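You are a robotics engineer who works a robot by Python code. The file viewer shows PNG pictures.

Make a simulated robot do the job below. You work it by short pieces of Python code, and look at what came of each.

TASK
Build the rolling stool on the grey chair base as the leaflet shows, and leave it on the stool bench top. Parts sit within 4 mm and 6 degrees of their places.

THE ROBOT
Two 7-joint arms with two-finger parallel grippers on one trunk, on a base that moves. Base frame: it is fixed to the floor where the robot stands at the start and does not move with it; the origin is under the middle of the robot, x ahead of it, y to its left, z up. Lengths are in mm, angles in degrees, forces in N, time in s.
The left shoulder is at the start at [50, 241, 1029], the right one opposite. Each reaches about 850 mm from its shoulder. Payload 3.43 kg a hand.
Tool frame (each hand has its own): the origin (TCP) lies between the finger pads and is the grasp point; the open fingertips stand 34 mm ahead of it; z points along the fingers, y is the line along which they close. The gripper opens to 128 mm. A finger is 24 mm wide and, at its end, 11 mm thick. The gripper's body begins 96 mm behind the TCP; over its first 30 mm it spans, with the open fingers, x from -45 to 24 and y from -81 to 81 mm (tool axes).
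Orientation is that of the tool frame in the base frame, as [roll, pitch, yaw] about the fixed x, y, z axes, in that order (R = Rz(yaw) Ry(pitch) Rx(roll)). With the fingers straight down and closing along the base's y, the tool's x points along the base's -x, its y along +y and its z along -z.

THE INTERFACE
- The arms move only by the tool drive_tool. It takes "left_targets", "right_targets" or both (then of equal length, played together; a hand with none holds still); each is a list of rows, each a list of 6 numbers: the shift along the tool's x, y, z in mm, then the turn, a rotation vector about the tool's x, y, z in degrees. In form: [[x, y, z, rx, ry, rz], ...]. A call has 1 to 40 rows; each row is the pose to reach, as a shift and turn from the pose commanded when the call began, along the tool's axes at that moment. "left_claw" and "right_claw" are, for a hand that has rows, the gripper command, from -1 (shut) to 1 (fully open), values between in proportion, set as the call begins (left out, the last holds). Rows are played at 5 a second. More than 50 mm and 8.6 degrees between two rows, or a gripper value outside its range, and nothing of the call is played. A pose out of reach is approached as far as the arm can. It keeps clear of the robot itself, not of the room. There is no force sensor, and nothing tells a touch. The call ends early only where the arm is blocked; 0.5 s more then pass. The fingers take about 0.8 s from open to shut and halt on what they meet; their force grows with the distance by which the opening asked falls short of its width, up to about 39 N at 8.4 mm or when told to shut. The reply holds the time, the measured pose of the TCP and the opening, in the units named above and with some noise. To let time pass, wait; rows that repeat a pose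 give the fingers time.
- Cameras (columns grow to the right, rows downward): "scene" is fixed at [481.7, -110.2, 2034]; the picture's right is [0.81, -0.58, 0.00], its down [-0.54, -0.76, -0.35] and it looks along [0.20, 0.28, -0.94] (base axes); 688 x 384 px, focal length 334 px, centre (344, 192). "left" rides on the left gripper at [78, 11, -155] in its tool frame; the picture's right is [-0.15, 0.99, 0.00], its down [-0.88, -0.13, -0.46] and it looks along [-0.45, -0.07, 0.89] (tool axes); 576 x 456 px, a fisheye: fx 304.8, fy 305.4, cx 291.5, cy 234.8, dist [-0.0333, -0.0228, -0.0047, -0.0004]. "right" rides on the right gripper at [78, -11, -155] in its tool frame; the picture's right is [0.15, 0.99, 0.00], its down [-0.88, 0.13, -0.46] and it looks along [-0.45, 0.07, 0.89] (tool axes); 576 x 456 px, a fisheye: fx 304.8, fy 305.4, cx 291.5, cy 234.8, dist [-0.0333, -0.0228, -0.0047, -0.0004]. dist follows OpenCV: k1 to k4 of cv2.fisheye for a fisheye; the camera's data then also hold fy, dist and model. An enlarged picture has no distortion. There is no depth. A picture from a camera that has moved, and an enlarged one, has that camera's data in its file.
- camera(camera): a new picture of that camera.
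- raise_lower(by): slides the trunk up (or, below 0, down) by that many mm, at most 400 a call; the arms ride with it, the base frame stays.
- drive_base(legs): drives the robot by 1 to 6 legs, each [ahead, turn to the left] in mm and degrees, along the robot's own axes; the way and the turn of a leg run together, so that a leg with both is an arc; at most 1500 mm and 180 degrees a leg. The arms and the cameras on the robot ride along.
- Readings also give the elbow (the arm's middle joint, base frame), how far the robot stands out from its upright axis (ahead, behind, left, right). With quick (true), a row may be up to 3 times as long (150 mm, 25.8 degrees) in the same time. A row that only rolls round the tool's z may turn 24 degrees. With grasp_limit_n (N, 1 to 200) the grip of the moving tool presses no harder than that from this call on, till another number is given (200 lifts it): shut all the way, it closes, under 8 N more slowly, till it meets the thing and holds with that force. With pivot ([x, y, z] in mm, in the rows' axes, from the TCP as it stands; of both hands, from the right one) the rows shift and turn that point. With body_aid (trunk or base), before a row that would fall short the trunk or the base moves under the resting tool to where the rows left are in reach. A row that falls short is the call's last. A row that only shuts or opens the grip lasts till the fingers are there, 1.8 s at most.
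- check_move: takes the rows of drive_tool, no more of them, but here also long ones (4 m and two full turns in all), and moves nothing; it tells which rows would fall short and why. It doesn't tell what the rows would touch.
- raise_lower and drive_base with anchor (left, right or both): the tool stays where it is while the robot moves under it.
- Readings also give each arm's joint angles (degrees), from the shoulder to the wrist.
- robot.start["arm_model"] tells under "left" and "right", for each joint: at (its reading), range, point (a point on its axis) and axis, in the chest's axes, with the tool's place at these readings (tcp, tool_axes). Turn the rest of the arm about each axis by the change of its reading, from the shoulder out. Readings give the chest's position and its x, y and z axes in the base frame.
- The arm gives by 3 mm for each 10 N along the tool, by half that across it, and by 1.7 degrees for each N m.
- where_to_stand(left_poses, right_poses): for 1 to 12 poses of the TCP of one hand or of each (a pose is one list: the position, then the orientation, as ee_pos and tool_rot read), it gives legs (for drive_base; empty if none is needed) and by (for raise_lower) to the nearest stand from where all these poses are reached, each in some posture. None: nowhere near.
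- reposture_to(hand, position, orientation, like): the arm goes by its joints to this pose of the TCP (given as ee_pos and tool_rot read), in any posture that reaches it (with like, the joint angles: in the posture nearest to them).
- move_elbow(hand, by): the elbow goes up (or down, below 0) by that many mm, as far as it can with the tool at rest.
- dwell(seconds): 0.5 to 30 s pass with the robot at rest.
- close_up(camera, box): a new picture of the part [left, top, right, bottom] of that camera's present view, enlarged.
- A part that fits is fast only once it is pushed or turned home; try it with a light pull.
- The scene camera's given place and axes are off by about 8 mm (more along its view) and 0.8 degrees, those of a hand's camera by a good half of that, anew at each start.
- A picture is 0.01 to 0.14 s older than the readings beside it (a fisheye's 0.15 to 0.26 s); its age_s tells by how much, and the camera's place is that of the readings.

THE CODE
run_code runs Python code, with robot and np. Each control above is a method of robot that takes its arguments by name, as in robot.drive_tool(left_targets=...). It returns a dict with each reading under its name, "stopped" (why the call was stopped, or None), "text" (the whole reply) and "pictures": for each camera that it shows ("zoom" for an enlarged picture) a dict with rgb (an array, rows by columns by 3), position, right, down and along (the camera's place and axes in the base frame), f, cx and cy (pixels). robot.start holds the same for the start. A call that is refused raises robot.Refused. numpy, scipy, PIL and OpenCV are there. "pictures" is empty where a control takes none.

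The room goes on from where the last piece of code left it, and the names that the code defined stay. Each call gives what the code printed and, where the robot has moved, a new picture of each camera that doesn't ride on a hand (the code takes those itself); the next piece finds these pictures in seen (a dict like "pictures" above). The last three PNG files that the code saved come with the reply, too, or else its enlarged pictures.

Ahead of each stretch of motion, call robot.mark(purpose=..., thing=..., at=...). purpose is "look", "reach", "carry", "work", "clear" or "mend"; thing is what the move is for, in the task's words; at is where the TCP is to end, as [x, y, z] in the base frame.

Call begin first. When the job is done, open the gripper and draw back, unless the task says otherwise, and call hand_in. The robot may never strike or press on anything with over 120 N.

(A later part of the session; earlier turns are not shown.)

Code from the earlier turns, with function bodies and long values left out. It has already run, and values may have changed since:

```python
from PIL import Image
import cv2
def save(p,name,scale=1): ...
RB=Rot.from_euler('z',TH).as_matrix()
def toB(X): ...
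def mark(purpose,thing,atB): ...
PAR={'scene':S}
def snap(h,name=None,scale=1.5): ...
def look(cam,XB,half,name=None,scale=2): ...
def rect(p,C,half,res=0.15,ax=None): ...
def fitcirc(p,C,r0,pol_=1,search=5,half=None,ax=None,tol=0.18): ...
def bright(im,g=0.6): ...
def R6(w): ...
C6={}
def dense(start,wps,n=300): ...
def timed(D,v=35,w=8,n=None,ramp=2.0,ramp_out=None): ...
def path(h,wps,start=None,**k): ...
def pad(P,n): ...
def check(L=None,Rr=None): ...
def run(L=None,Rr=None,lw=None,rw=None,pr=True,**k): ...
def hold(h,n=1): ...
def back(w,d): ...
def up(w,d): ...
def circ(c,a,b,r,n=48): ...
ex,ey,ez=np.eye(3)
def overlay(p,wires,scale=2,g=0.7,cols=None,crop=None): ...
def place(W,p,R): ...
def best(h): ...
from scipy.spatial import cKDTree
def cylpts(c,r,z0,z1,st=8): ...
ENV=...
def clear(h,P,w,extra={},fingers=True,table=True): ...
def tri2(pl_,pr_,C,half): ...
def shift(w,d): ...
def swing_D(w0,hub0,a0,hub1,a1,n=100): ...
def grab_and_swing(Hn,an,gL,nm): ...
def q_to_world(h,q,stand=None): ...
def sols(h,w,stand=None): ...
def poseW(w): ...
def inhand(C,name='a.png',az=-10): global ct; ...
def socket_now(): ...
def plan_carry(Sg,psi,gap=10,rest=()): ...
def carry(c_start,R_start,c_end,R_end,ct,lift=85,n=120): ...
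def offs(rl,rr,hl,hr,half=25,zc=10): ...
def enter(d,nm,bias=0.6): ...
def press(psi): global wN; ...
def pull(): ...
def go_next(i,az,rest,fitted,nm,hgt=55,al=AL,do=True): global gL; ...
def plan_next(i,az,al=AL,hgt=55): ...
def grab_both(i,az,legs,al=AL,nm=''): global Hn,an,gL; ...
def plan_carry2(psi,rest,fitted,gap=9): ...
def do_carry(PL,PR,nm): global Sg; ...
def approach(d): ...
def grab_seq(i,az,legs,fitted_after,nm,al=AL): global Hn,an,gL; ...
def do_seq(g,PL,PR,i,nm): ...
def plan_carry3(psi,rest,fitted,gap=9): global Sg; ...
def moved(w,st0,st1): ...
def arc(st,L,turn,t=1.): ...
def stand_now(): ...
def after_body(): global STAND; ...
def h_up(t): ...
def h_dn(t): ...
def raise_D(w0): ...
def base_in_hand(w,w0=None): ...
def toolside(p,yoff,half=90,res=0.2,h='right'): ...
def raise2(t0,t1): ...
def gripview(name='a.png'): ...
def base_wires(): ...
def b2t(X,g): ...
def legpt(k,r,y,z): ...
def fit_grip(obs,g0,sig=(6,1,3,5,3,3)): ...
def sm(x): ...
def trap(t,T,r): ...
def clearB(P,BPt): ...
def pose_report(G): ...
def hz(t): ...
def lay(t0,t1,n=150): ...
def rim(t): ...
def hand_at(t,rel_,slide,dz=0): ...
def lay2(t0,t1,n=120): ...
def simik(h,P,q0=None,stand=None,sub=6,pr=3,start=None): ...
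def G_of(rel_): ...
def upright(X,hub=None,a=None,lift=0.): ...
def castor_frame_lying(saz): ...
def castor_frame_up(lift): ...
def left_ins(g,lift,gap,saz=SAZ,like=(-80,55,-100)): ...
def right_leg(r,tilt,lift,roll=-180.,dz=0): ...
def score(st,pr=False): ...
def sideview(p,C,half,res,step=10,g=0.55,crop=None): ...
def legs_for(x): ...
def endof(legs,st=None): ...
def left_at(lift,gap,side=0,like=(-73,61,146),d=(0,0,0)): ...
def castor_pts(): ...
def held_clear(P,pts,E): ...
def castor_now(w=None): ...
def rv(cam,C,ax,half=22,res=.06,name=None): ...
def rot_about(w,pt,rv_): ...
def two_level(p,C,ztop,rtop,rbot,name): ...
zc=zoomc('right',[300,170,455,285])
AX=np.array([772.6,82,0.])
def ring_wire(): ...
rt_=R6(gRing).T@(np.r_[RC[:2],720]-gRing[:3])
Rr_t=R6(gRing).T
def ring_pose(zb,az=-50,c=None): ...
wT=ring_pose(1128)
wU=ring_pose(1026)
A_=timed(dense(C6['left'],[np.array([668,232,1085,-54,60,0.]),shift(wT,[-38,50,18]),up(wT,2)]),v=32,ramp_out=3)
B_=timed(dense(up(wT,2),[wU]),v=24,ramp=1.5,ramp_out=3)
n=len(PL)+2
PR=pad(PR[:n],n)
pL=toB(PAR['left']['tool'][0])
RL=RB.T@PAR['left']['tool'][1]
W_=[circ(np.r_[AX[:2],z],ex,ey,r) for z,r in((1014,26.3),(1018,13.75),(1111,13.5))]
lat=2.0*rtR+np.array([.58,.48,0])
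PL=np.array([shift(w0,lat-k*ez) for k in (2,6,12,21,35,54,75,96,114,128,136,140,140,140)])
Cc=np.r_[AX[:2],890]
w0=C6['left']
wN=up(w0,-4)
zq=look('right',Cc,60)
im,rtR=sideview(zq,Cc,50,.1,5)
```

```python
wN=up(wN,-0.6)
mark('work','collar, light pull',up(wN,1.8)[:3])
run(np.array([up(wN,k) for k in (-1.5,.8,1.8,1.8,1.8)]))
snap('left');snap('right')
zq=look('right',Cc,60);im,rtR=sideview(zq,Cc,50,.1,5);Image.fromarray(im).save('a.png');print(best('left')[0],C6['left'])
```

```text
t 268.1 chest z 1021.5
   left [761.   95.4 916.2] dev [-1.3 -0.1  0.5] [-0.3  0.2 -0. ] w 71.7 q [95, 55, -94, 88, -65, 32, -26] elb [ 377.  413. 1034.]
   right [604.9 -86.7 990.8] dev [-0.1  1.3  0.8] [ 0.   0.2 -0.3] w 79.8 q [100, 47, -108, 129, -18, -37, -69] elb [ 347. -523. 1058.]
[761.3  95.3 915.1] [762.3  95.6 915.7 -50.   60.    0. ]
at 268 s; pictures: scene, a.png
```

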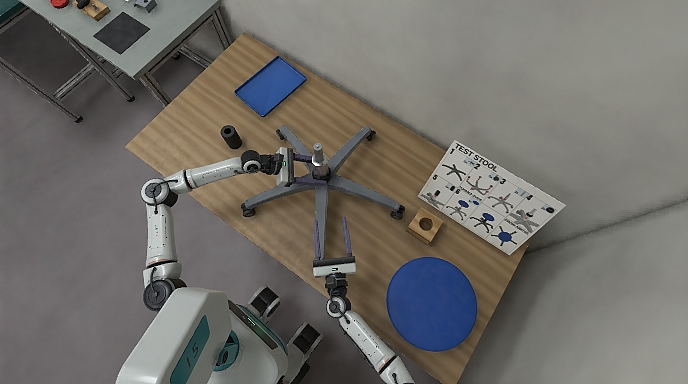

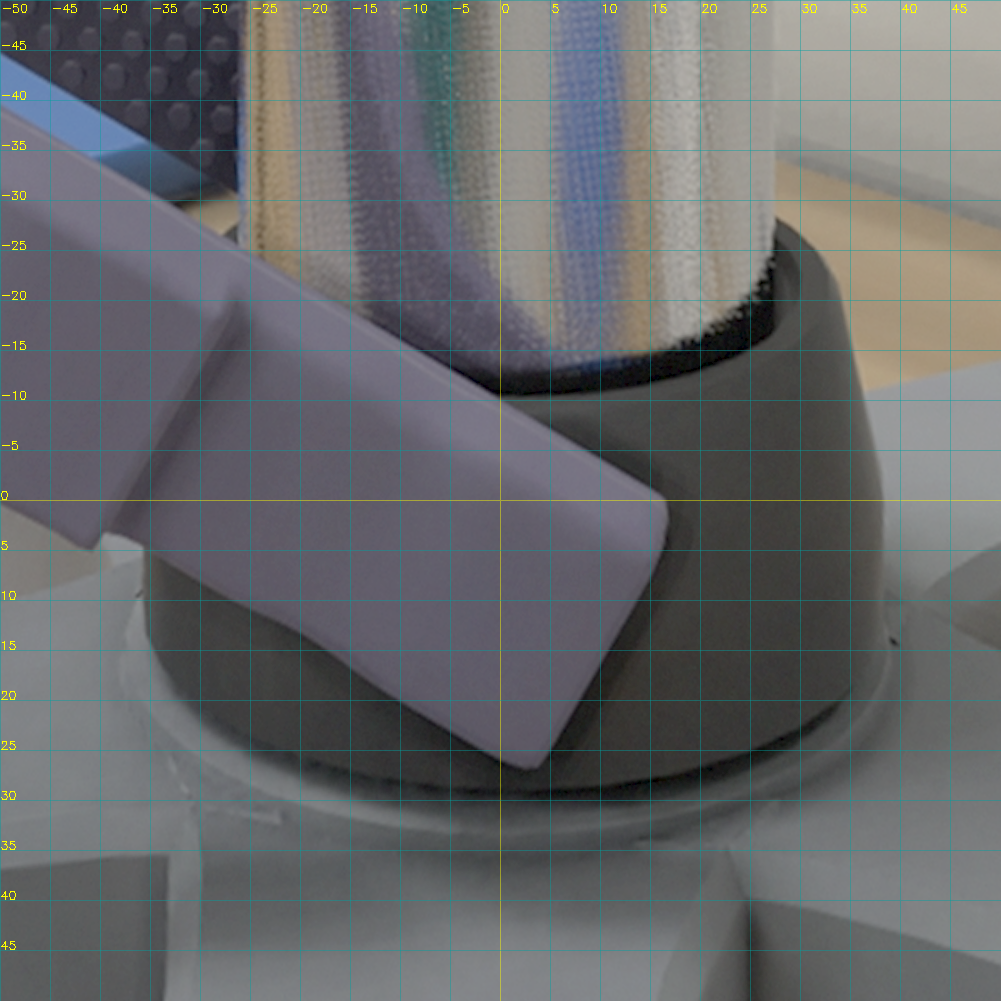

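```python
SV=np.array([724.4,533.0,790.]);ENV['collar']=cylpts(AX,37,881,914)
for az_ in (-20,0,15):
    gS=back(np.r_[SV,az_,70,0.],12);preS=up(back(gS,85),18)
    wb=back(wN,75)
    P=timed(dense(wN,[wb,np.array([655,330,965,(az_-50)/2,64,0.]),up(back(preS,10),40),preS]),v=35)
    print(az_,len(P));clear('left',P,92);q_=simik('left',P,pr=100,start=wN)
    top=back(np.r_[AX[:2],1200,-45,70,0.],12)
    simik('left',timed(dense(preS,[gS,up(gS,100),shift(top,[-40,120,0]),top,up(top,-216)])),q0=q_,start=preS,pr=5)
```

```text
-20 19
left {'sleeve': (45, 18), 'seat': (402, 0), 'block': (362, 0), 'leaflet': (362, 0), 'base': (11, 0), 'lift': (20, 1), 'collar': (9, 0), 'bench': (98, 18)}
0 [95, 56, -94, 89, -65, 32, -27] elb [ 371.  418. 1038.] err 0.0
18 [103, 94, -122, 65, -3, 44, -96] elb [ 183.  494. 1012.] err 0.0
0 [102, 93, -124, 64, 1, 44, -98] elb [ 192.  494. 1014.] err 0.0
5 [110, 82, -131, 59, 2, 40, -92] elb [ 245.  485. 1032.] err 0.0
10 [137, 82, -128, 65, -35, 50, -57] elb [ 235.  485. 1057.] err 0.0
15 [143, 70, -125, 68, -35, 57, -46] elb [ 266.  465. 1113.] err 0.0
20 [144, 57, -123, 74, -32, 50, -35] elb [ 299.  426. 1167.] err 0.0
25 [137, 45, -124, 80, -33, 32, -28] elb [ 345.  382. 1185.] err 0.0
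30 [121, 53, -125, 93, -37, 13, -37] elb [ 359.  410. 1118.] err 0.0
31 [120, 53, -124, 93, -37, 13, -38] elb [ 360.  410. 1114.] err 0.0
0 18
left {'sleeve': (45, 17), 'seat': (402, 0), 'block': (362, 0), 'leaflet': (362, 0), 'base': (11, 0), 'lift': (20, 1), 'collar': (9, 0), 'bench': (98, 17)}
0 [95, 56, -94, 89, -65, 32, -27] elb [ 371.  418. 1038.] err 0.0
17 [109, 107, -122, 96, -66, 8, -32] elb [122. 490. 991.] err 0.0
0 [112, 105, -126, 94, -64, 8, -34] elb [130. 491. 988.] err 0.0
5 [130, 92, -141, 84, -69, 10, -23] elb [ 199.  493. 1013.] err 0.0
10 [141, 89, -125, 84, -69, 39, -22] elb [ 210.  492. 1035.] err 0.0
15 [142, 72, -118, 74, -46, 54, -34] elb [ 263.  468. 1106.] err 0.0
20 [139, 56, -115, 75, -39, 49, -29] elb [ 313.  422. 1161.] err 0.0
25 [131, 49, -118, 84, -42, 30, -24] elb [ 350.  395. 1160.] err 0.0
30 [117, 54, -120, 93, -45, 14, -31] elb [ 360.  414. 1104.] err 0.0
15 17
left {'sleeve': (45, 16), 'seat': (402, 0), 'block': (362, 0), 'leaflet': (362, 0), 'base': (12, 0), 'lift': (20, 1), 'collar': (9, 0), 'bench': (98, 16)}
0 [95, 56, -94, 89, -65, 32, -27] elb [ 371.  418. 1038.] err 0.0
16 [125, 108, -135, 110, -164, 28, 66] elb [126. 486. 964.] err 0.0
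0 [131, 108, -141, 108, -164, 27, 65] elb [133. 485. 956.] err 0.0
5 [-62, 90, 50, 94, -158, 23, 73] elb [ 206.  492. 1019.] err 0.0
10 [-49, 90, 66, 93, -97, 37, 9] elb [ 206.  492. 1029.] err 0.0
15 [-46, 106, 75, 78, -57, 53, -25] elb [ 264.  472. 1091.] err 0.0
20 [-49, 123, 78, 75, -48, 52, -24] elb [ 324.  425. 1142.] err 0.0
25 [-56, 129, 73, 84, -54, 33, -17] elb [ 359.  400. 1138.] err 0.0
30 [-66, 125, 65, 93, -53, 16, -26] elb [ 361.  416. 1094.] err 0.0
at 268 s; pictures: none, as the robot has not moved
```

```python
mark('work','collar down onto the hub',wN[:3])
run(np.array([up(wN,k) for k in (-.5,-3.5,-6,-6,-2,-.8)]),pr=False)
gS=back(np.r_[SV,-20,70,0.],12);preS=up(back(gS,85),18);wb=back(wN,75)
P=np.vstack([hold('left',2),timed(dense(C6['left'],[wb,np.array([655,330,965,-35,64,0.]),up(back(preS,10),40),preS]),v=35,ramp_out=3)]);P=pad(P,len(P)+1)
t=check(P)['text'];assert 'every row' in t
mark('reach','sleeve',gS[:3])
run(P,lw=90)
snap('left');snap('right')
zq=look('right',Cc,60);im,rtR=sideview(zq,Cc,50,.1,5);Image.fromarray(im).save('a.png')
zs_=look('left',[724.4,533,790],75);two_level(zs_,SV,824,29,30.5,'b.png');Xs,r_,e,vis=fitcirc(zs_,[724.4,533,824],14.75,1,5);print(Xs,r_,e)
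```

```text
every row is in reach
t 274.6 chest z 1024.7
   left [637.3 564.4 841. ] dev [-1.4  0.2 -0.2] [ 0.1 -0.  -0. ] w 90.1 q [99, 95, -119, 65, -2, 44, -96] elb [ 182.  495. 1013.]
   right [605.  -86.7 990.8] dev [0.  1.3 0.8] [ 0.   0.2 -0.3] w 79.8 q [100, 47, -108, 129, -18, -38, -69] elb [ 348. -526. 1057.]
[720.2 531.5 824. ] 14.439157273083143 0.05314154598719578
at 275 s; pictures: scene, a.png, b.png
```

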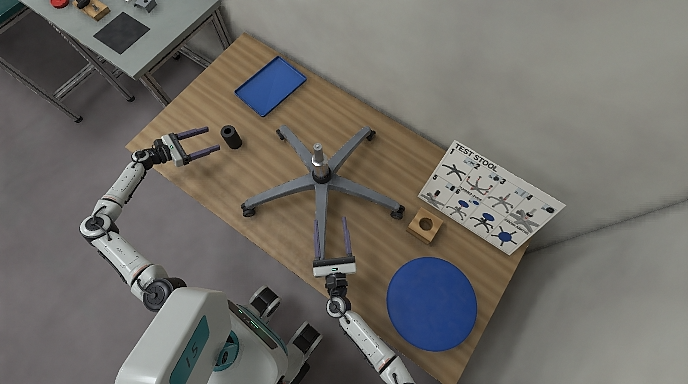

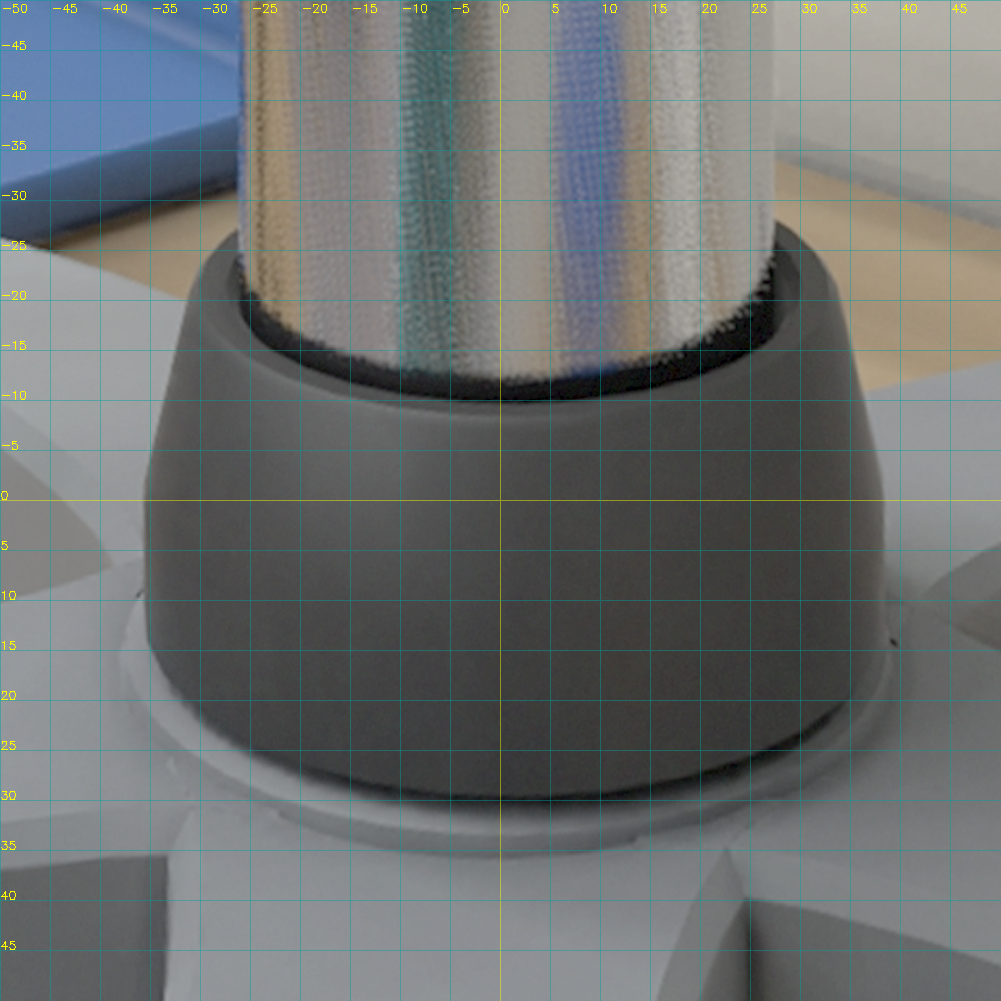

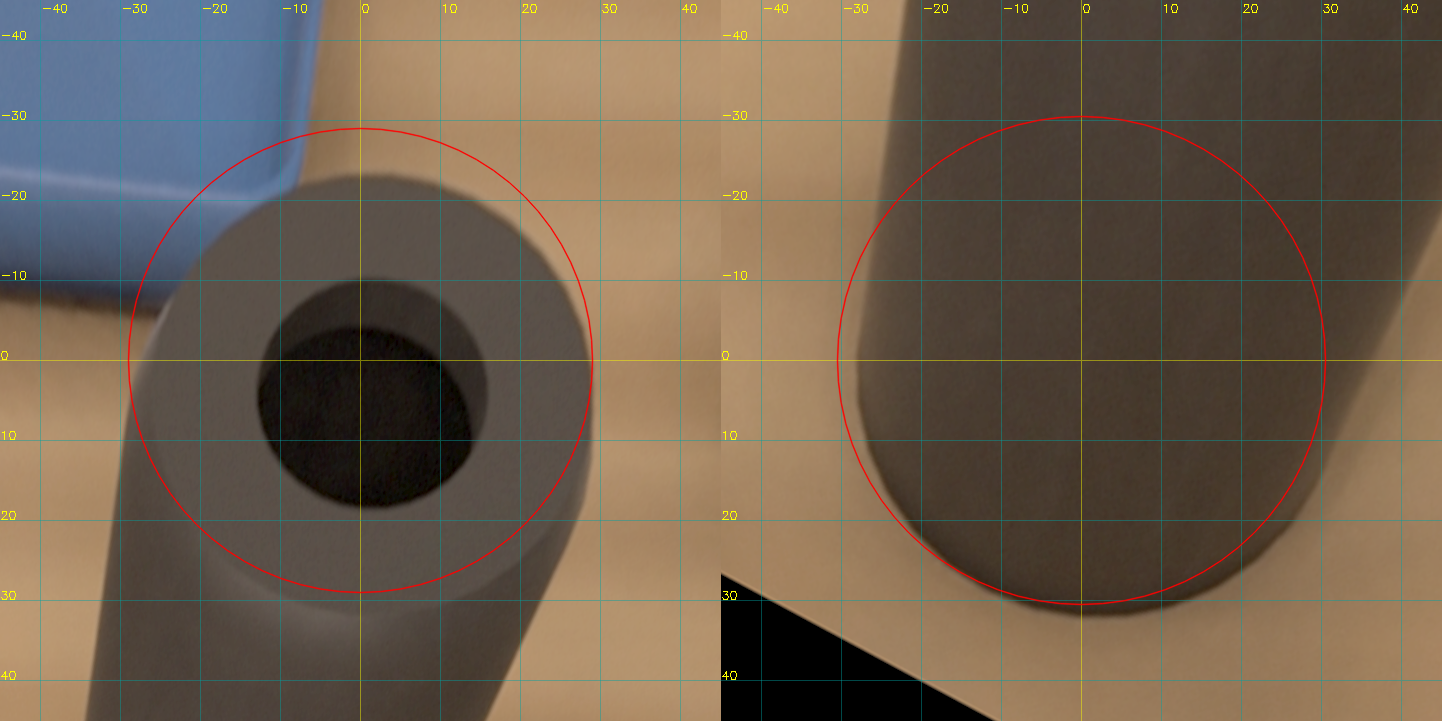

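```python
SV=np.array([722.7,531,790.]);gS=back(np.r_[SV,-20,70,0.],12)
P=path('left',[up(back(gS,35),5),gS],v=26,ramp_out=3)
run(P,pr=False);run(hold('left'),lw=51)
snap('left')
st_=R6(gS).T@(np.r_[SV[:2],720]-gS[:3]);Rs_t=R6(gS).T
def sleeve_wire(): return [circ([0,0,102.5],ex,ey,27.7),circ([0,0,102.5],ex,ey,14.6),circ([0,0,0],ex,ey,30.2),circ([0,0,100],ex,ey,30.2)]
pL=toB(PAR['left']['tool'][0]);RL=RB.T@PAR['left']['tool'][1]
zq=look('left',pL+RL@st_+[0,0,80],55);Image.fromarray(overlay(zq,place(sleeve_wire(),pL+RL@st_,RL@Rs_t),1.7)).save('a.png')
def slv_pose(zb,az=-56):
    w=np.r_[0,0,0,az,70,0.];w[:3]=np.r_[AX[:2],zb]-R6(w)@st_;return w
wT=slv_pose(1126);wU=slv_pose(1026);ENV.pop('sleeve')
A_=timed(dense(C6['left'],[up(C6['left'],60),np.array([715,400,1040,-32,70,0.]),shift(wT,[-30,90,12]),up(wT,2)]),v=35,ramp=2.5,ramp_out=3.5)
B_=timed(dense(up(wT,2),[wU]),v=24,ramp=1.5,ramp_out=3)
SPt=np.vstack([circ([0,0,z],ex,ey,r) for z in range(0,103,10) for r in(27.5,30.2)])@Rs_t.T+st_
PL=np.vstack([A_,B_]);print([round(cKDTree(np.vstack([ENV['lift'],ENV['base']])).query(w[:3]+SPt@R6(w).T)[0].min()) for w in PL]);clear('left',PL,61)
check(PL)
```

```text
t 277.1 chest z 1024.7
   left [709.9 534.2 793.8] dev [-2.2 -0.7 -0.3] [-0.1 -0.3 -0.3] w 61.3 q [87, 78, -122, 54, 23, 42, -110] elb [ 271.  478. 1008.]
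   right [604.9 -86.8 990.7] dev [-0.1  1.2  0.7] [ 0.   0.3 -0.3] w 79.8 q [100, 47, -108, 129, -18, -38, -69] elb [ 348. -526. 1057.]
[154, 154, 157, 161, 164, 160, 159, 161, 164, 169, 178, 189, 191, 173, 153, 126, 97, 69, 40, 25, 21, 20, 22, 17, 14, 14, 14, 14, 14, 11]
left {'seat': (482, 29), 'block': (454, 29), 'leaflet': (366, 29), 'base': (156, 0), 'lift': (17, 28), 'collar': (163, 29), 'bench': (58, 0)}
every row is in reach
at 277 s; pictures: scene, a.png
```

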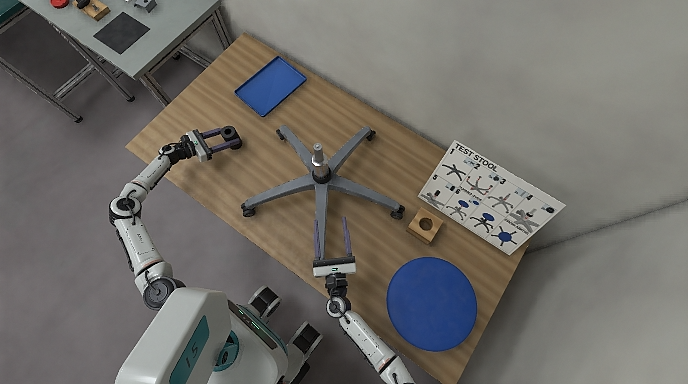

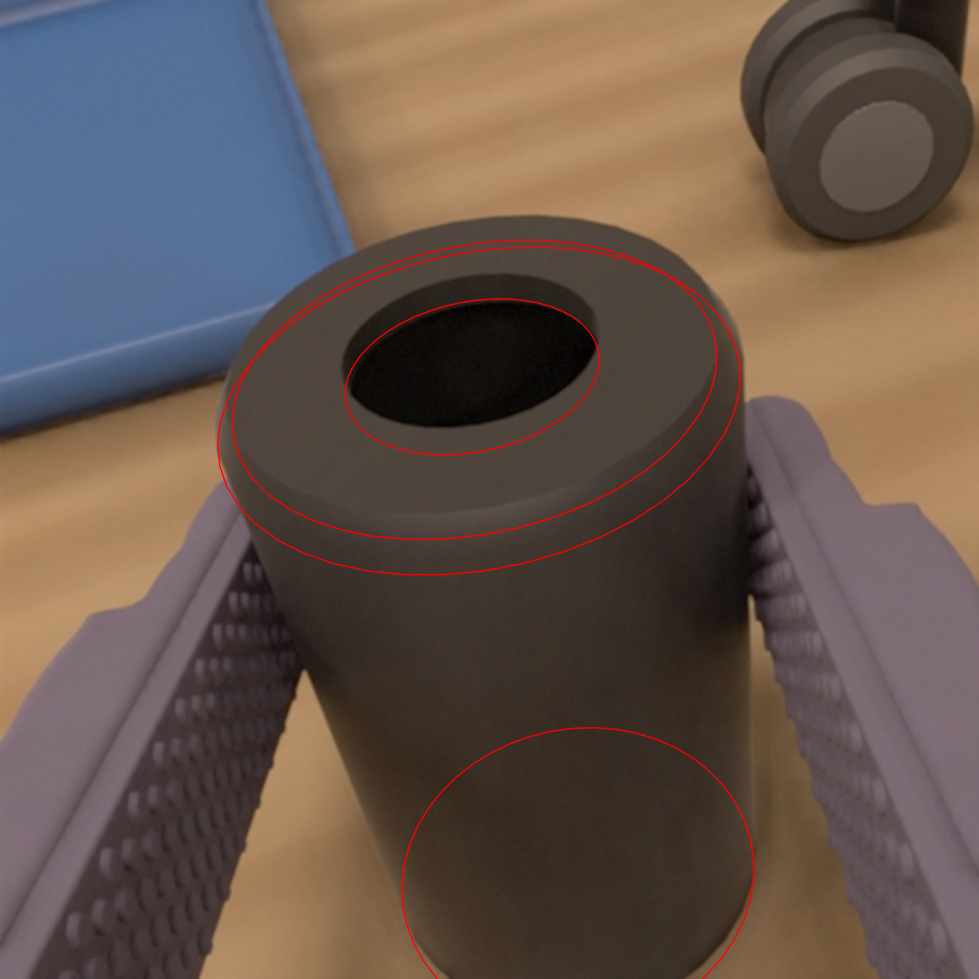

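```python
pL,RL=best('left');st_=RL.T@(np.r_[SV[:2],720]-pL);Rs_t=RL.T;print(st_)
wT=slv_pose(1126);wU=slv_pose(1026)
A_=timed(dense(C6['left'],[up(C6['left'],60),np.array([715,400,1040,-32,70,0.]),shift(wT,[-30,90,12]),up(wT,2)]),v=35,ramp=2.5,ramp_out=3.5)
B_=timed(dense(up(wT,2),[wU]),v=24,ramp=1.5,ramp_out=3);PL=np.vstack([A_,B_]);PL=pad(PL,len(PL)+2)
mark('carry','sleeve',slv_pose(914)[:3])
run(PL)
snap('left');snap('right')
Cc=np.r_[AX[:2],1065]
zq=look('right',Cc,90);im,rtR=sideview(zq,Cc,75,.125,5);Image.fromarray(im).save('a.png')
pL=toB(PAR['left']['tool'][0]);RL=RB.T@PAR['left']['tool'][1]
zq=look('left',np.r_[AX[:2],1050],85);im,rtL=sideview(zq,np.r_[AX[:2],1030],110,.2,5);Image.fromarray(im).save('b.png');print(rtR,rtL,pL+RL@st_)
```

```text
[-64.6  -0.5  37.1]
t 283.6 chest z 1022.7
   left [ 763.9   92.9 1099.3] dev [-1.1  0.6 -0.1] [-0.1 -0.1  0.1] w 61.3 q [119, 50, -107, 76, -31, 41, -45] elb [ 373.  399. 1122.]
   right [604.5 -87.5 990.4] dev [-0.5  0.5  0.4] [0.  0.2 0.4] w 79.8 q [100, 47, -108, 129, -18, -36, -69] elb [ 344. -524. 1052.]
[ 0.7 -0.7  0. ] [-0.8 -0.6  0. ] [ 773.1   82.5 1025.4]
at 284 s; pictures: scene, a.png, b.png
```

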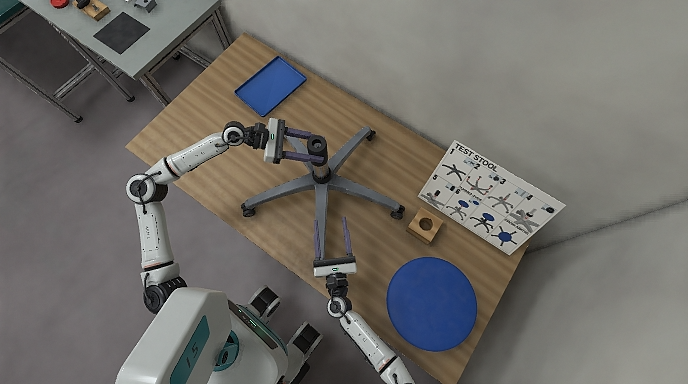

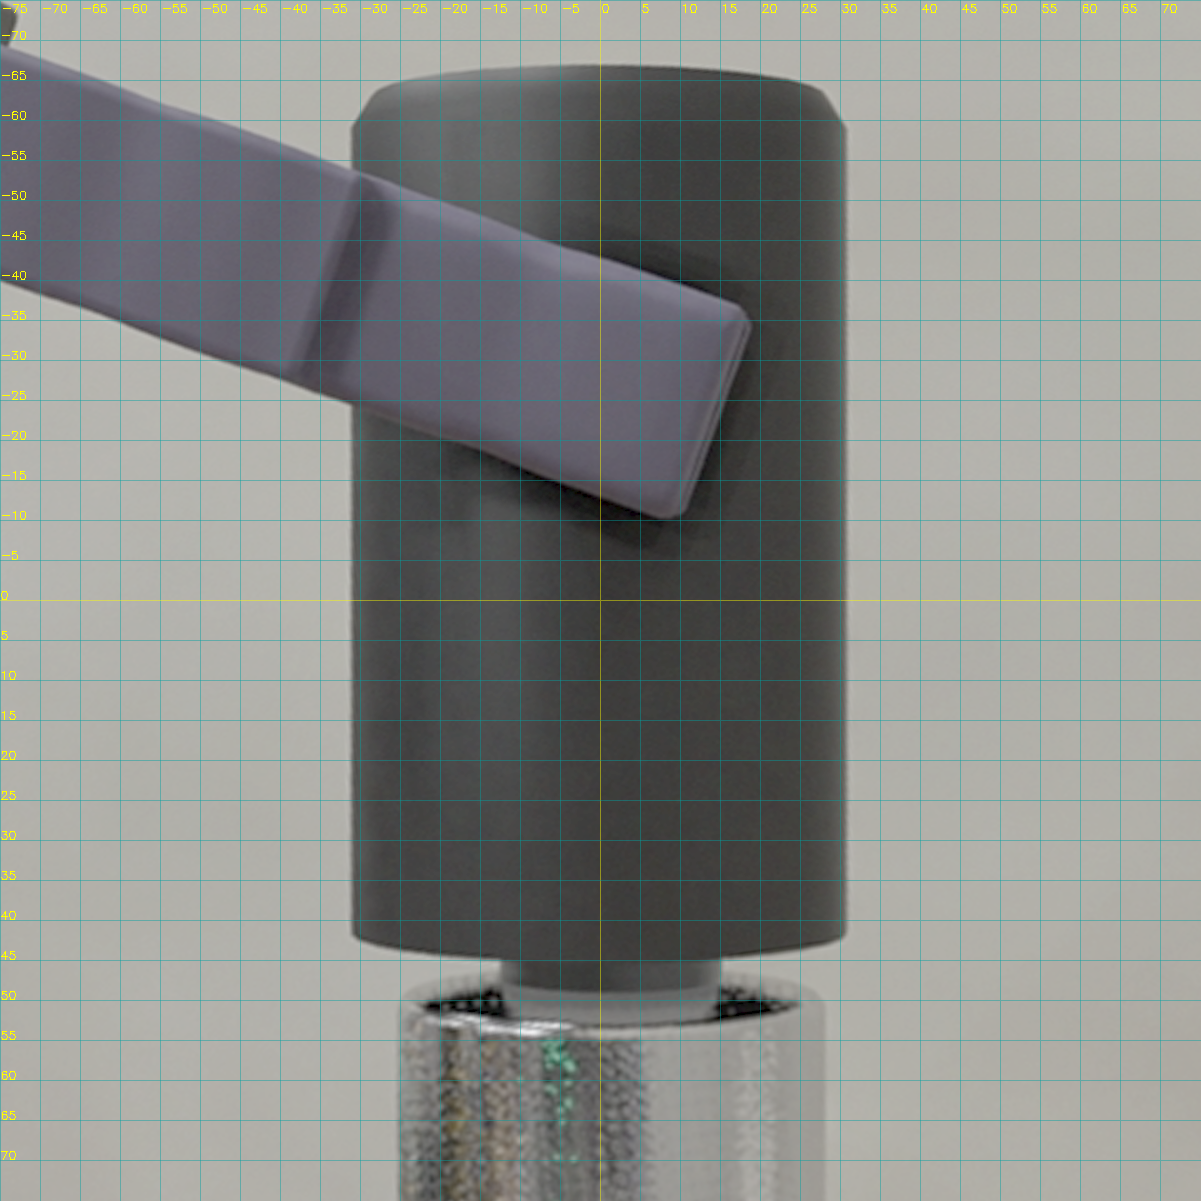

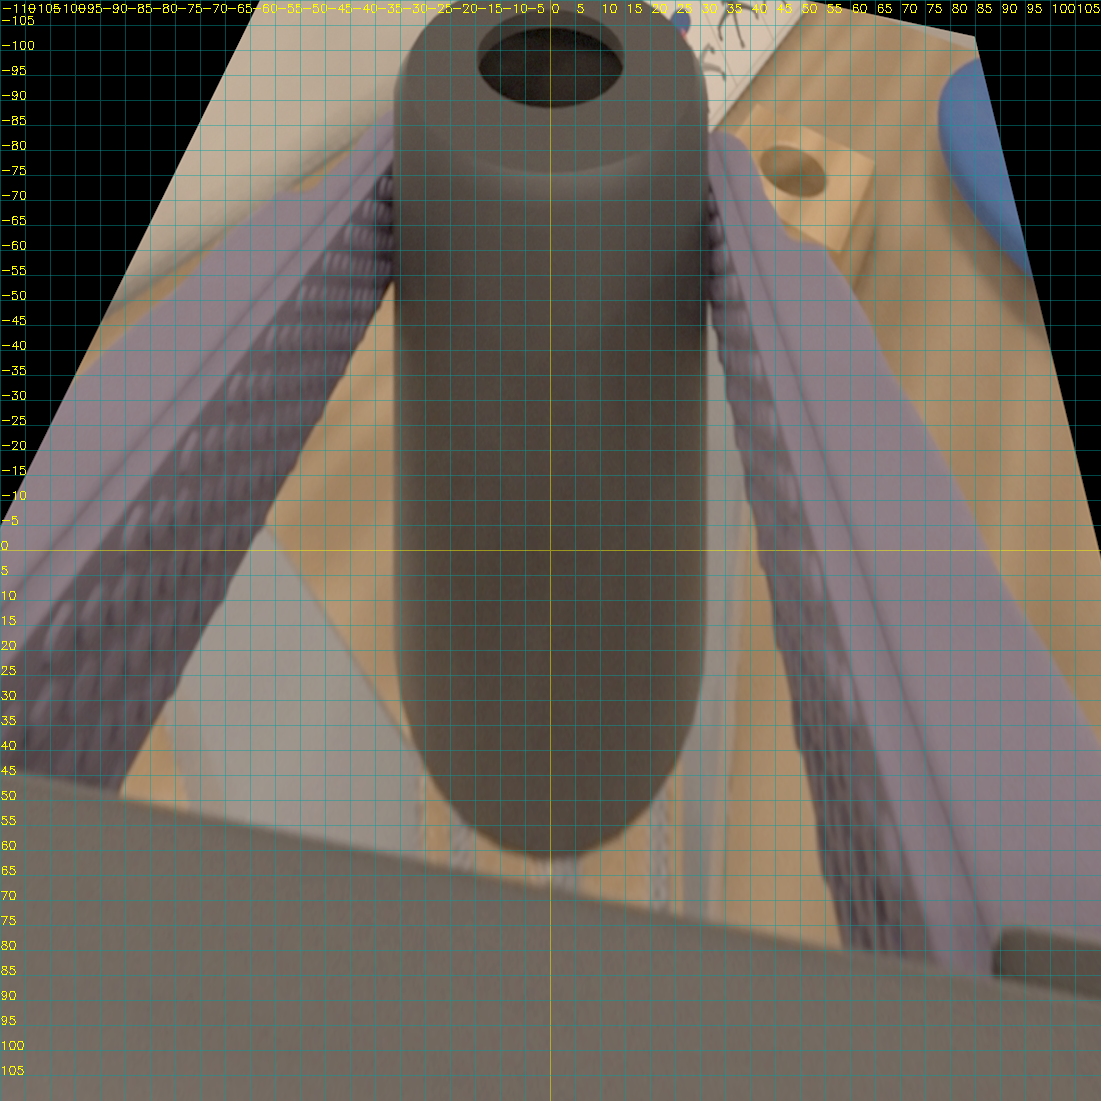

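```python
w0=C6['left'];lat=1.5*rtR-0.4*rtL
PL=np.array([shift(w0,lat-k*ez) for k in (1.5,4.5,9,14,20,28,42,60,78,92,101,105,105,105)])
mark('work','sleeve down onto the collar',shift(w0,lat-109*ez)[:3])
run(PL)
snap('left');snap('right')
Cc=np.r_[AX[:2],965]
zq=look('right',Cc,90);im,rtR=sideview(zq,Cc,75,.125,5);Image.fromarray(im).save('a.png')
```

```text
t 286.5 chest z 1024.7
   left [765.3  92.  993.6] dev [-1.1  0.6 -0.8] [-0.2 -0.1  0.1] w 61.3 q [106, 55, -105, 83, -30, 31, -55] elb [ 373.  414. 1077.]
   right [604.5 -87.5 990.3] dev [-0.5  0.5  0.3] [0.  0.2 0.2] w 79.8 q [99, 47, -108, 129, -19, -37, -69] elb [ 344. -527. 1054.]
at 287 s; pictures: scene, a.png
```

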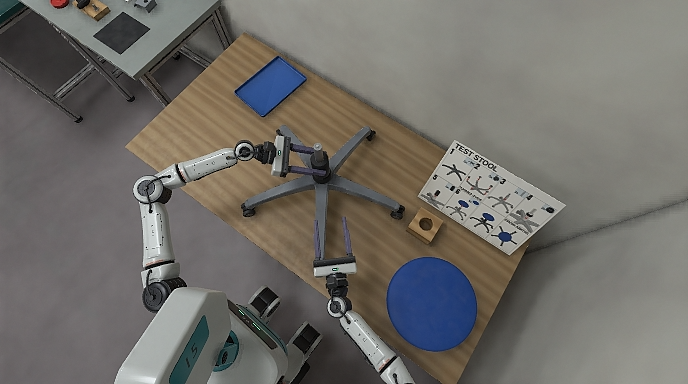

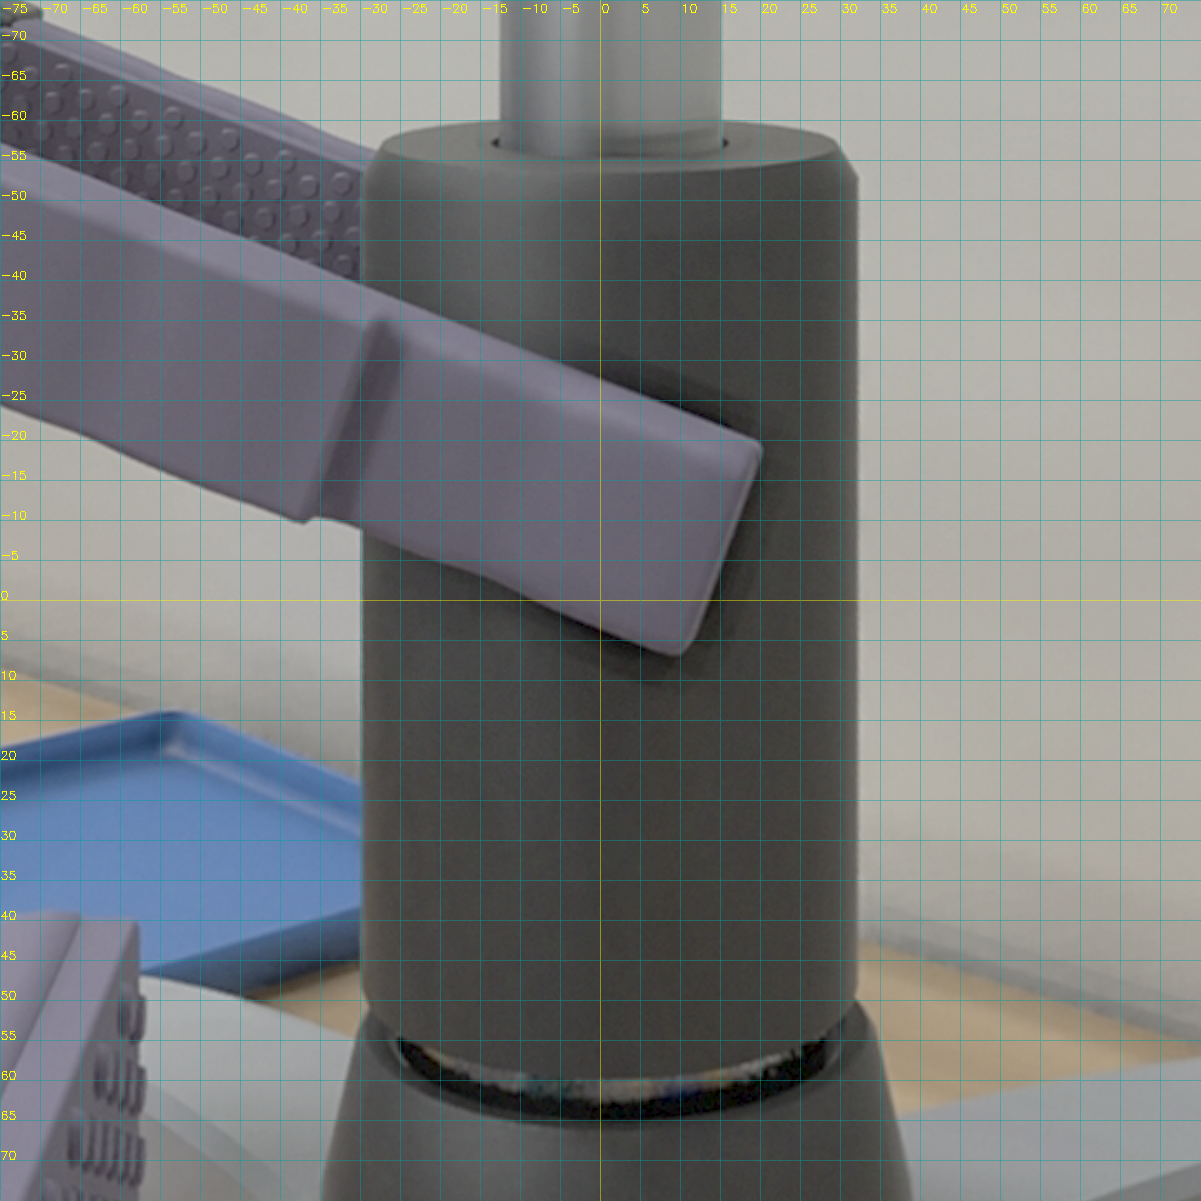

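```python
wN=up(C6['left'],-5.5)
run(np.array([up(wN,-k) for k in (-2.5,.5,3,5,5,5)]))
snap('left');snap('right')
zq=look('right',Cc,90);im,rtR=sideview(zq,Cc,75,.125,5);Image.fromarray(im).save('a.png');print(best('left')[0],C6['left'])
```

```text
t 287.8 chest z 1025.5
   left [765.5  92.  993.5] dev [-0.9  0.5  9.6] [-0.4 -0.4  0.2] w 61.3 q [106, 55, -105, 83, -30, 31, -56] elb [ 374.  410. 1074.]
   right [605.4 -88.2 991.5] dev [ 0.4 -0.2  1.5] [0.  0.1 0.1] w 79.8 q [99, 47, -108, 129, -19, -36, -69] elb [ 344. -527. 1054.]
[765.5  91.6 992.7] [766.4  91.4 983.9 -56.   70.    0. ]
at 288 s; pictures: scene, a.png
```

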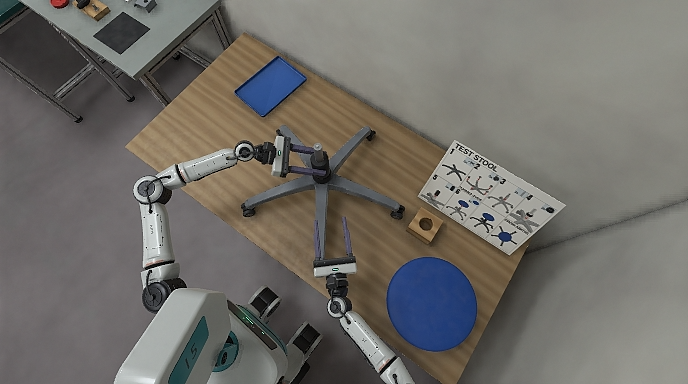

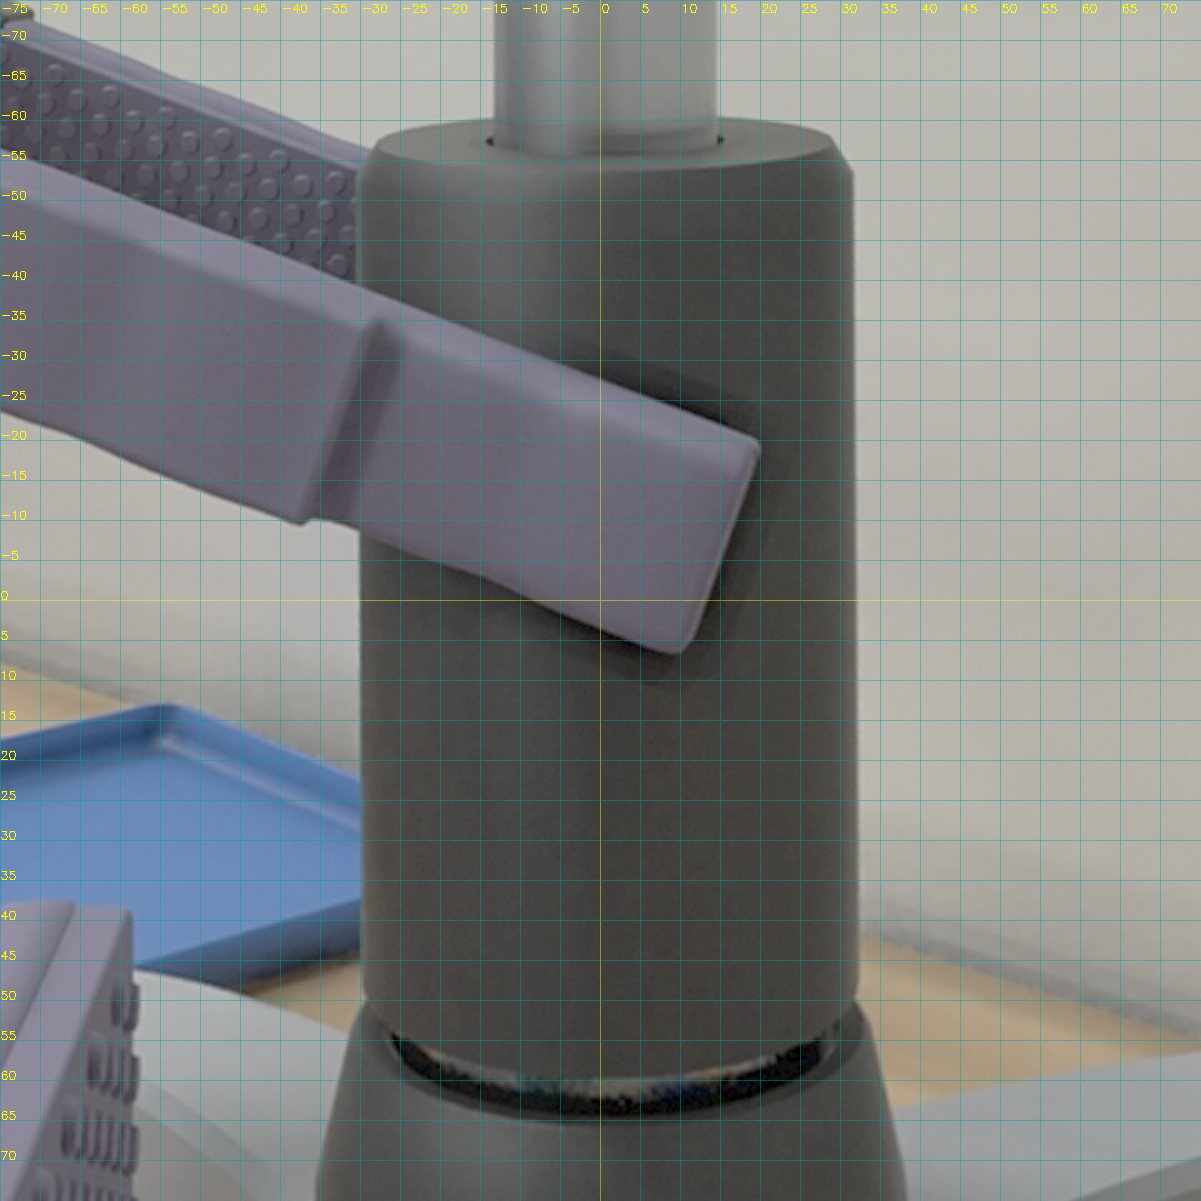

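```python
wN=up(C6['left'],10.0)
mark('work','sleeve, light pull',up(wN,2)[:3])
run(np.array([up(wN,k) for k in (-5,-.5,1.5,2,2,2)]))
snap('left');snap('right')
zq=look('right',Cc,90);im,rtR=sideview(zq,Cc,75,.125,5);Image.fromarray(im).save('a.png');print(best('left')[0],C6['left'])
a=zc['rgb'];s=a.shape[1]/864
c=a[int(380*s):int(560*s),int(20*s):int(200*s)];Image.fromarray(bright(cv2.resize(c,(800,800),interpolation=cv2.INTER_CUBIC),.6)).save('b.png')
save(PAR['left'],'c.png',1.5)
```

```text
t 289.1 chest z 1024.9
   left [765.1  91.5 994.2] dev [-1.3  0.  -1.7] [-0.1 -0.1  0.1] w 61.3 q [106, 54, -105, 83, -30, 31, -55] elb [ 372.  412. 1074.]
   right [606.3 -88.8 991.3] dev [ 1.3 -0.8  1.3] [0.  0.2 0.1] w 79.8 q [100, 47, -108, 129, -19, -36, -69] elb [ 344. -527. 1054.]
[764.7  91.5 994.5] [766.4  91.4 995.9 -56.   70.    0. ]
at 289 s; pictures: scene, a.png, b.png, c.png
```

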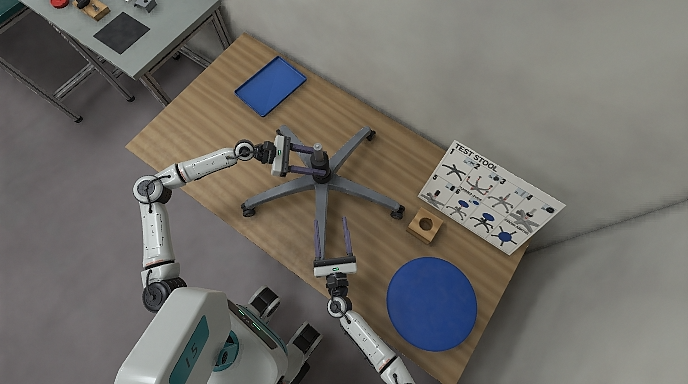

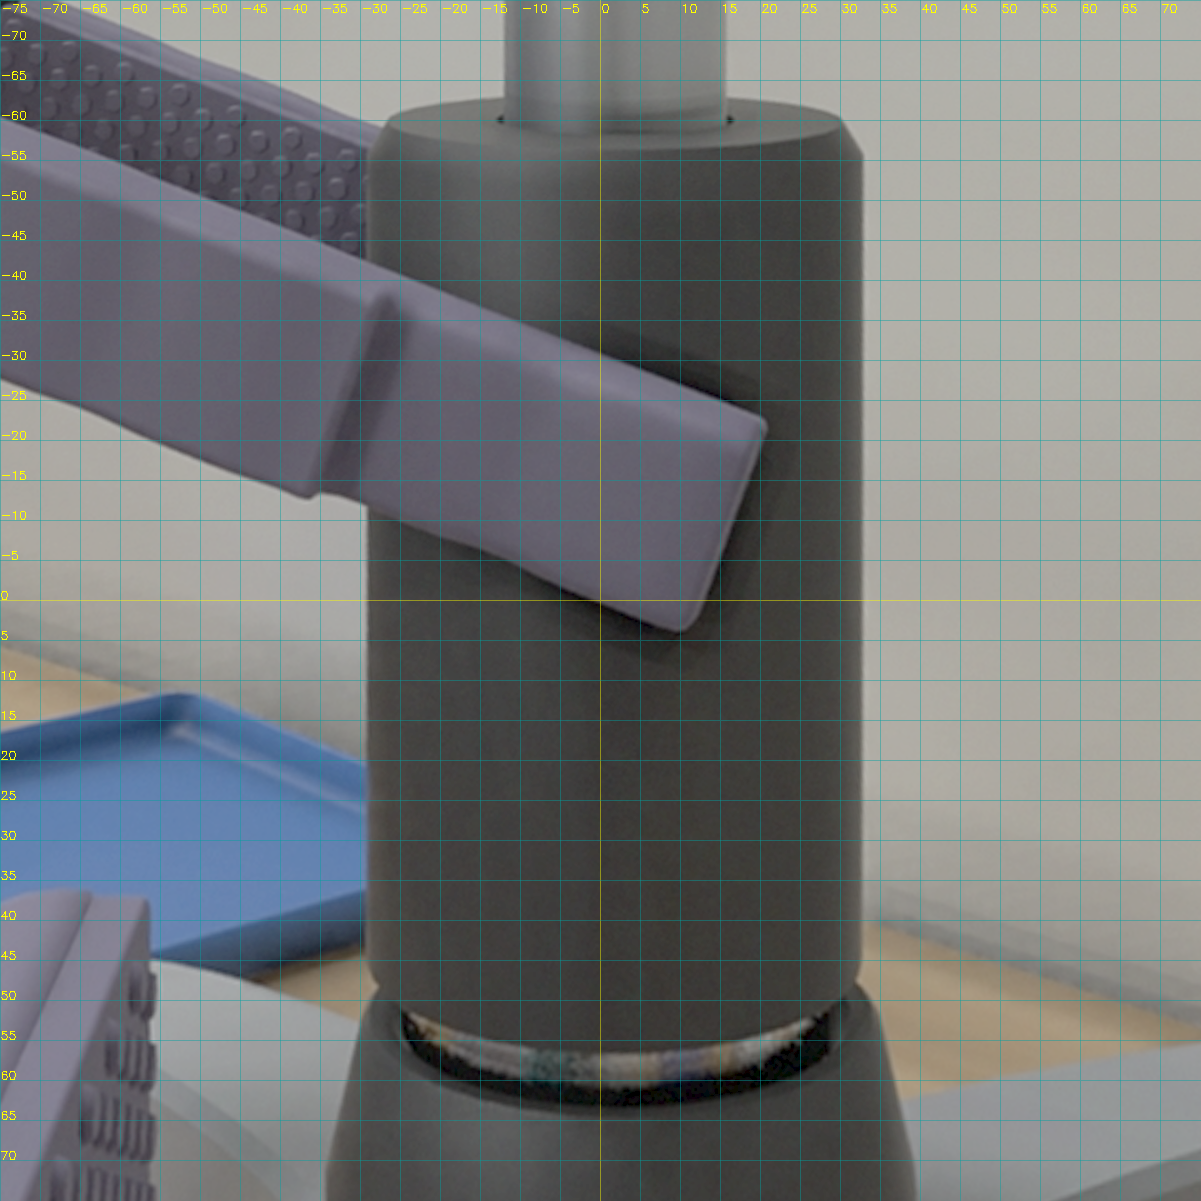

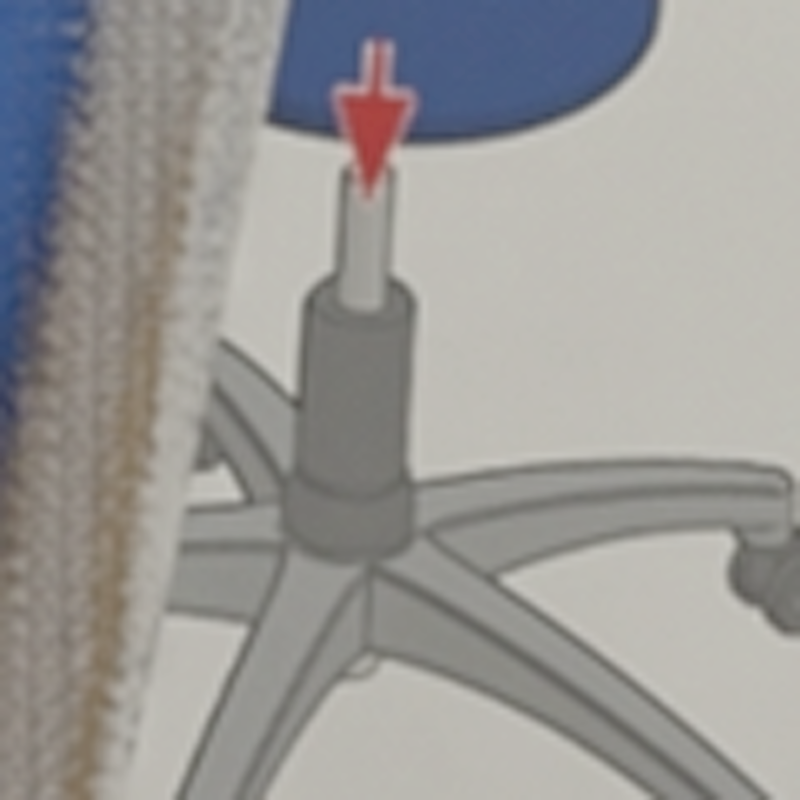

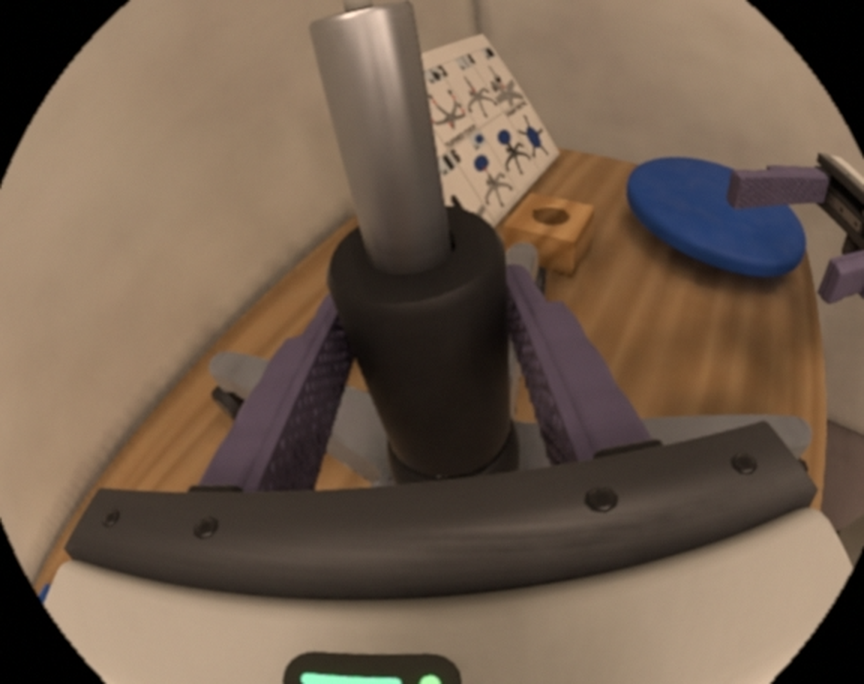

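```python
snap('scene');zse=look('scene',[635,-501,785],200)
Xs,r_,e,vis=fitcirc(zse,[635,-501,785],160,1,8,tol=.05);print(Xs,r_,e)
# front edge of the bench near the seat
im,X=rect(zse,[432,-501,720],30,.2);g=im[:,100:200].astype(float).mean((1,2));k=np.argmax(np.abs(np.gradient(im[:,100:200,0].astype(float).mean(1)-im[:,100:200,2].astype(float).mean(1))));print('edge u',X[k,150,0])
ENV['sleeve']=cylpts(AX,31,918,1023)
for roll in (90,-90):
    gSe=np.array([520,-501,780.5,0,90,roll]);preSe=back(gSe,105)
    P=timed(dense(C6['right'],[np.array([520,-250,950,25,90,roll*.35]),np.array([420,-450,830,5,90,roll*.9]),preSe]),v=35)
    print(roll,len(P));clear('right',P,68);q_=simik('right',P,pr=4)
    top=back(np.r_[AX[:2],1190,20,90,roll],115)
    simik('right',timed(dense(preSe,[gSe,up(gSe,80),np.array([580,-300,1120,8,90,roll]),top,up(top,-60)])),q0=q_,start=preSe,pr=4)
```

```text
[ 632.8 -498.3  785. ] 159.90550236507272 0.4372390526698058
edge u 431.0000000000001
90 17
right {'seat': (22, 12), 'block': (287, 4), 'leaflet': (343, 0), 'base': (128, 0), 'lift': (187, 0), 'collar': (187, 0), 'sleeve': (182, 0), 'bench': (16, 16)}
0 [99, 49, -108, 130, -19, -37, -68] elb [ 336. -532. 1053.] err 0.0
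4 [40, 71, -55, 144, -14, -33, -74] elb [ 199. -590.  943.] err 14.3
8 [-26, 15, 26, 144, 76, -39, -170] elb [  13. -380.  751.] err 27.9
12 [-9, -22, 65, 141, 84, -80, -167] elb [ 102. -193.  733.] err 0.0
16 [-8, -19, 71, 124, 88, -76, -165] elb [ 106. -214.  726.] err 0.0
0 [-7, -18, 70, 124, 86, -75, -165] elb [ 112. -216.  725.] err 0.0
4 [5, -15, 60, 122, 69, -70, -157] elb [ 175. -236.  722.] err 0.0
8 [15, -6, 53, 138, 54, -80, -129] elb [ 227. -284.  728.] err 0.0
12 [35, -5, 34, 144, 33, -96, -113] elb [ 327. -296.  780.] err 7.8
16 [46, 5, 1, 142, 17, -97, -85] elb [ 370. -339.  825.] err 0.0
20 [55, -6, -19, 130, 1, -94, -78] elb [ 400. -276.  863.] err 0.0
24 [62, -18, -30, 110, -8, -85, -71] elb [ 407. -212.  901.] err 0.0
28 [58, -20, -38, 101, -13, -74, -64] elb [ 393. -194.  886.] err 0.0
29 [57, -20, -39, 102, -13, -74, -63] elb [ 391. -196.  880.] err 0.0
-90 17
right {'seat': (25, 14), 'block': (299, 0), 'leaflet': (343, 0), 'base': (126, 1), 'lift': (187, 0), 'collar': (186, 0), 'sleeve': (182, 0), 'bench': (16, 16)}
0 [100, 49, -109, 130, -19, -37, -70] elb [ 337. -531. 1056.] err 0.0
4 [105, 71, -124, 144, -33, -41, -88] elb [ 231. -592. 1043.] err 13.7
8 [109, 106, -144, 144, -75, -27, -95] elb [  48. -593.  984.] err 28.0
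12 [113, 147, -146, 141, -159, -10, -53] elb [-103. -461.  909.] err 0.0
16 [115, 147, -147, 125, -160, -19, -65] elb [ -99. -460.  901.] err 10.7
0 [117, 147, -147, 125, -163, -17, -62] elb [ -95. -460.  894.] err 12.7
4 [130, 135, -147, 125, -163, -1, -54] elb [ -32. -512.  875.] err 29.5
8 [138, 130, -139, 138, -158, 20, -50] elb [   4. -536.  875.] err 0.0
12 [130, 100, -120, 144, -161, 39, -19] elb [  91. -603.  991.] err 7.8
16 [160, 63, -140, 142, -158, 52, 12] elb [ 183. -570. 1165.] err 0.0
20 [152, 35, -125, 130, -151, 56, 25] elb [ 259. -469. 1251.] err 0.0
24 [146, 13, -117, 110, -145, 55, 26] elb [ 309. -363. 1273.] err 0.0
28 [139, 1, -117, 101, -149, 57, 31] elb [ 347. -299. 1251.] err 0.0
29 [138, 1, -117, 102, -150, 57, 31] elb [ 350. -298. 1248.] err 0.0
at 289 s; pictures: 716_zoom.png
```

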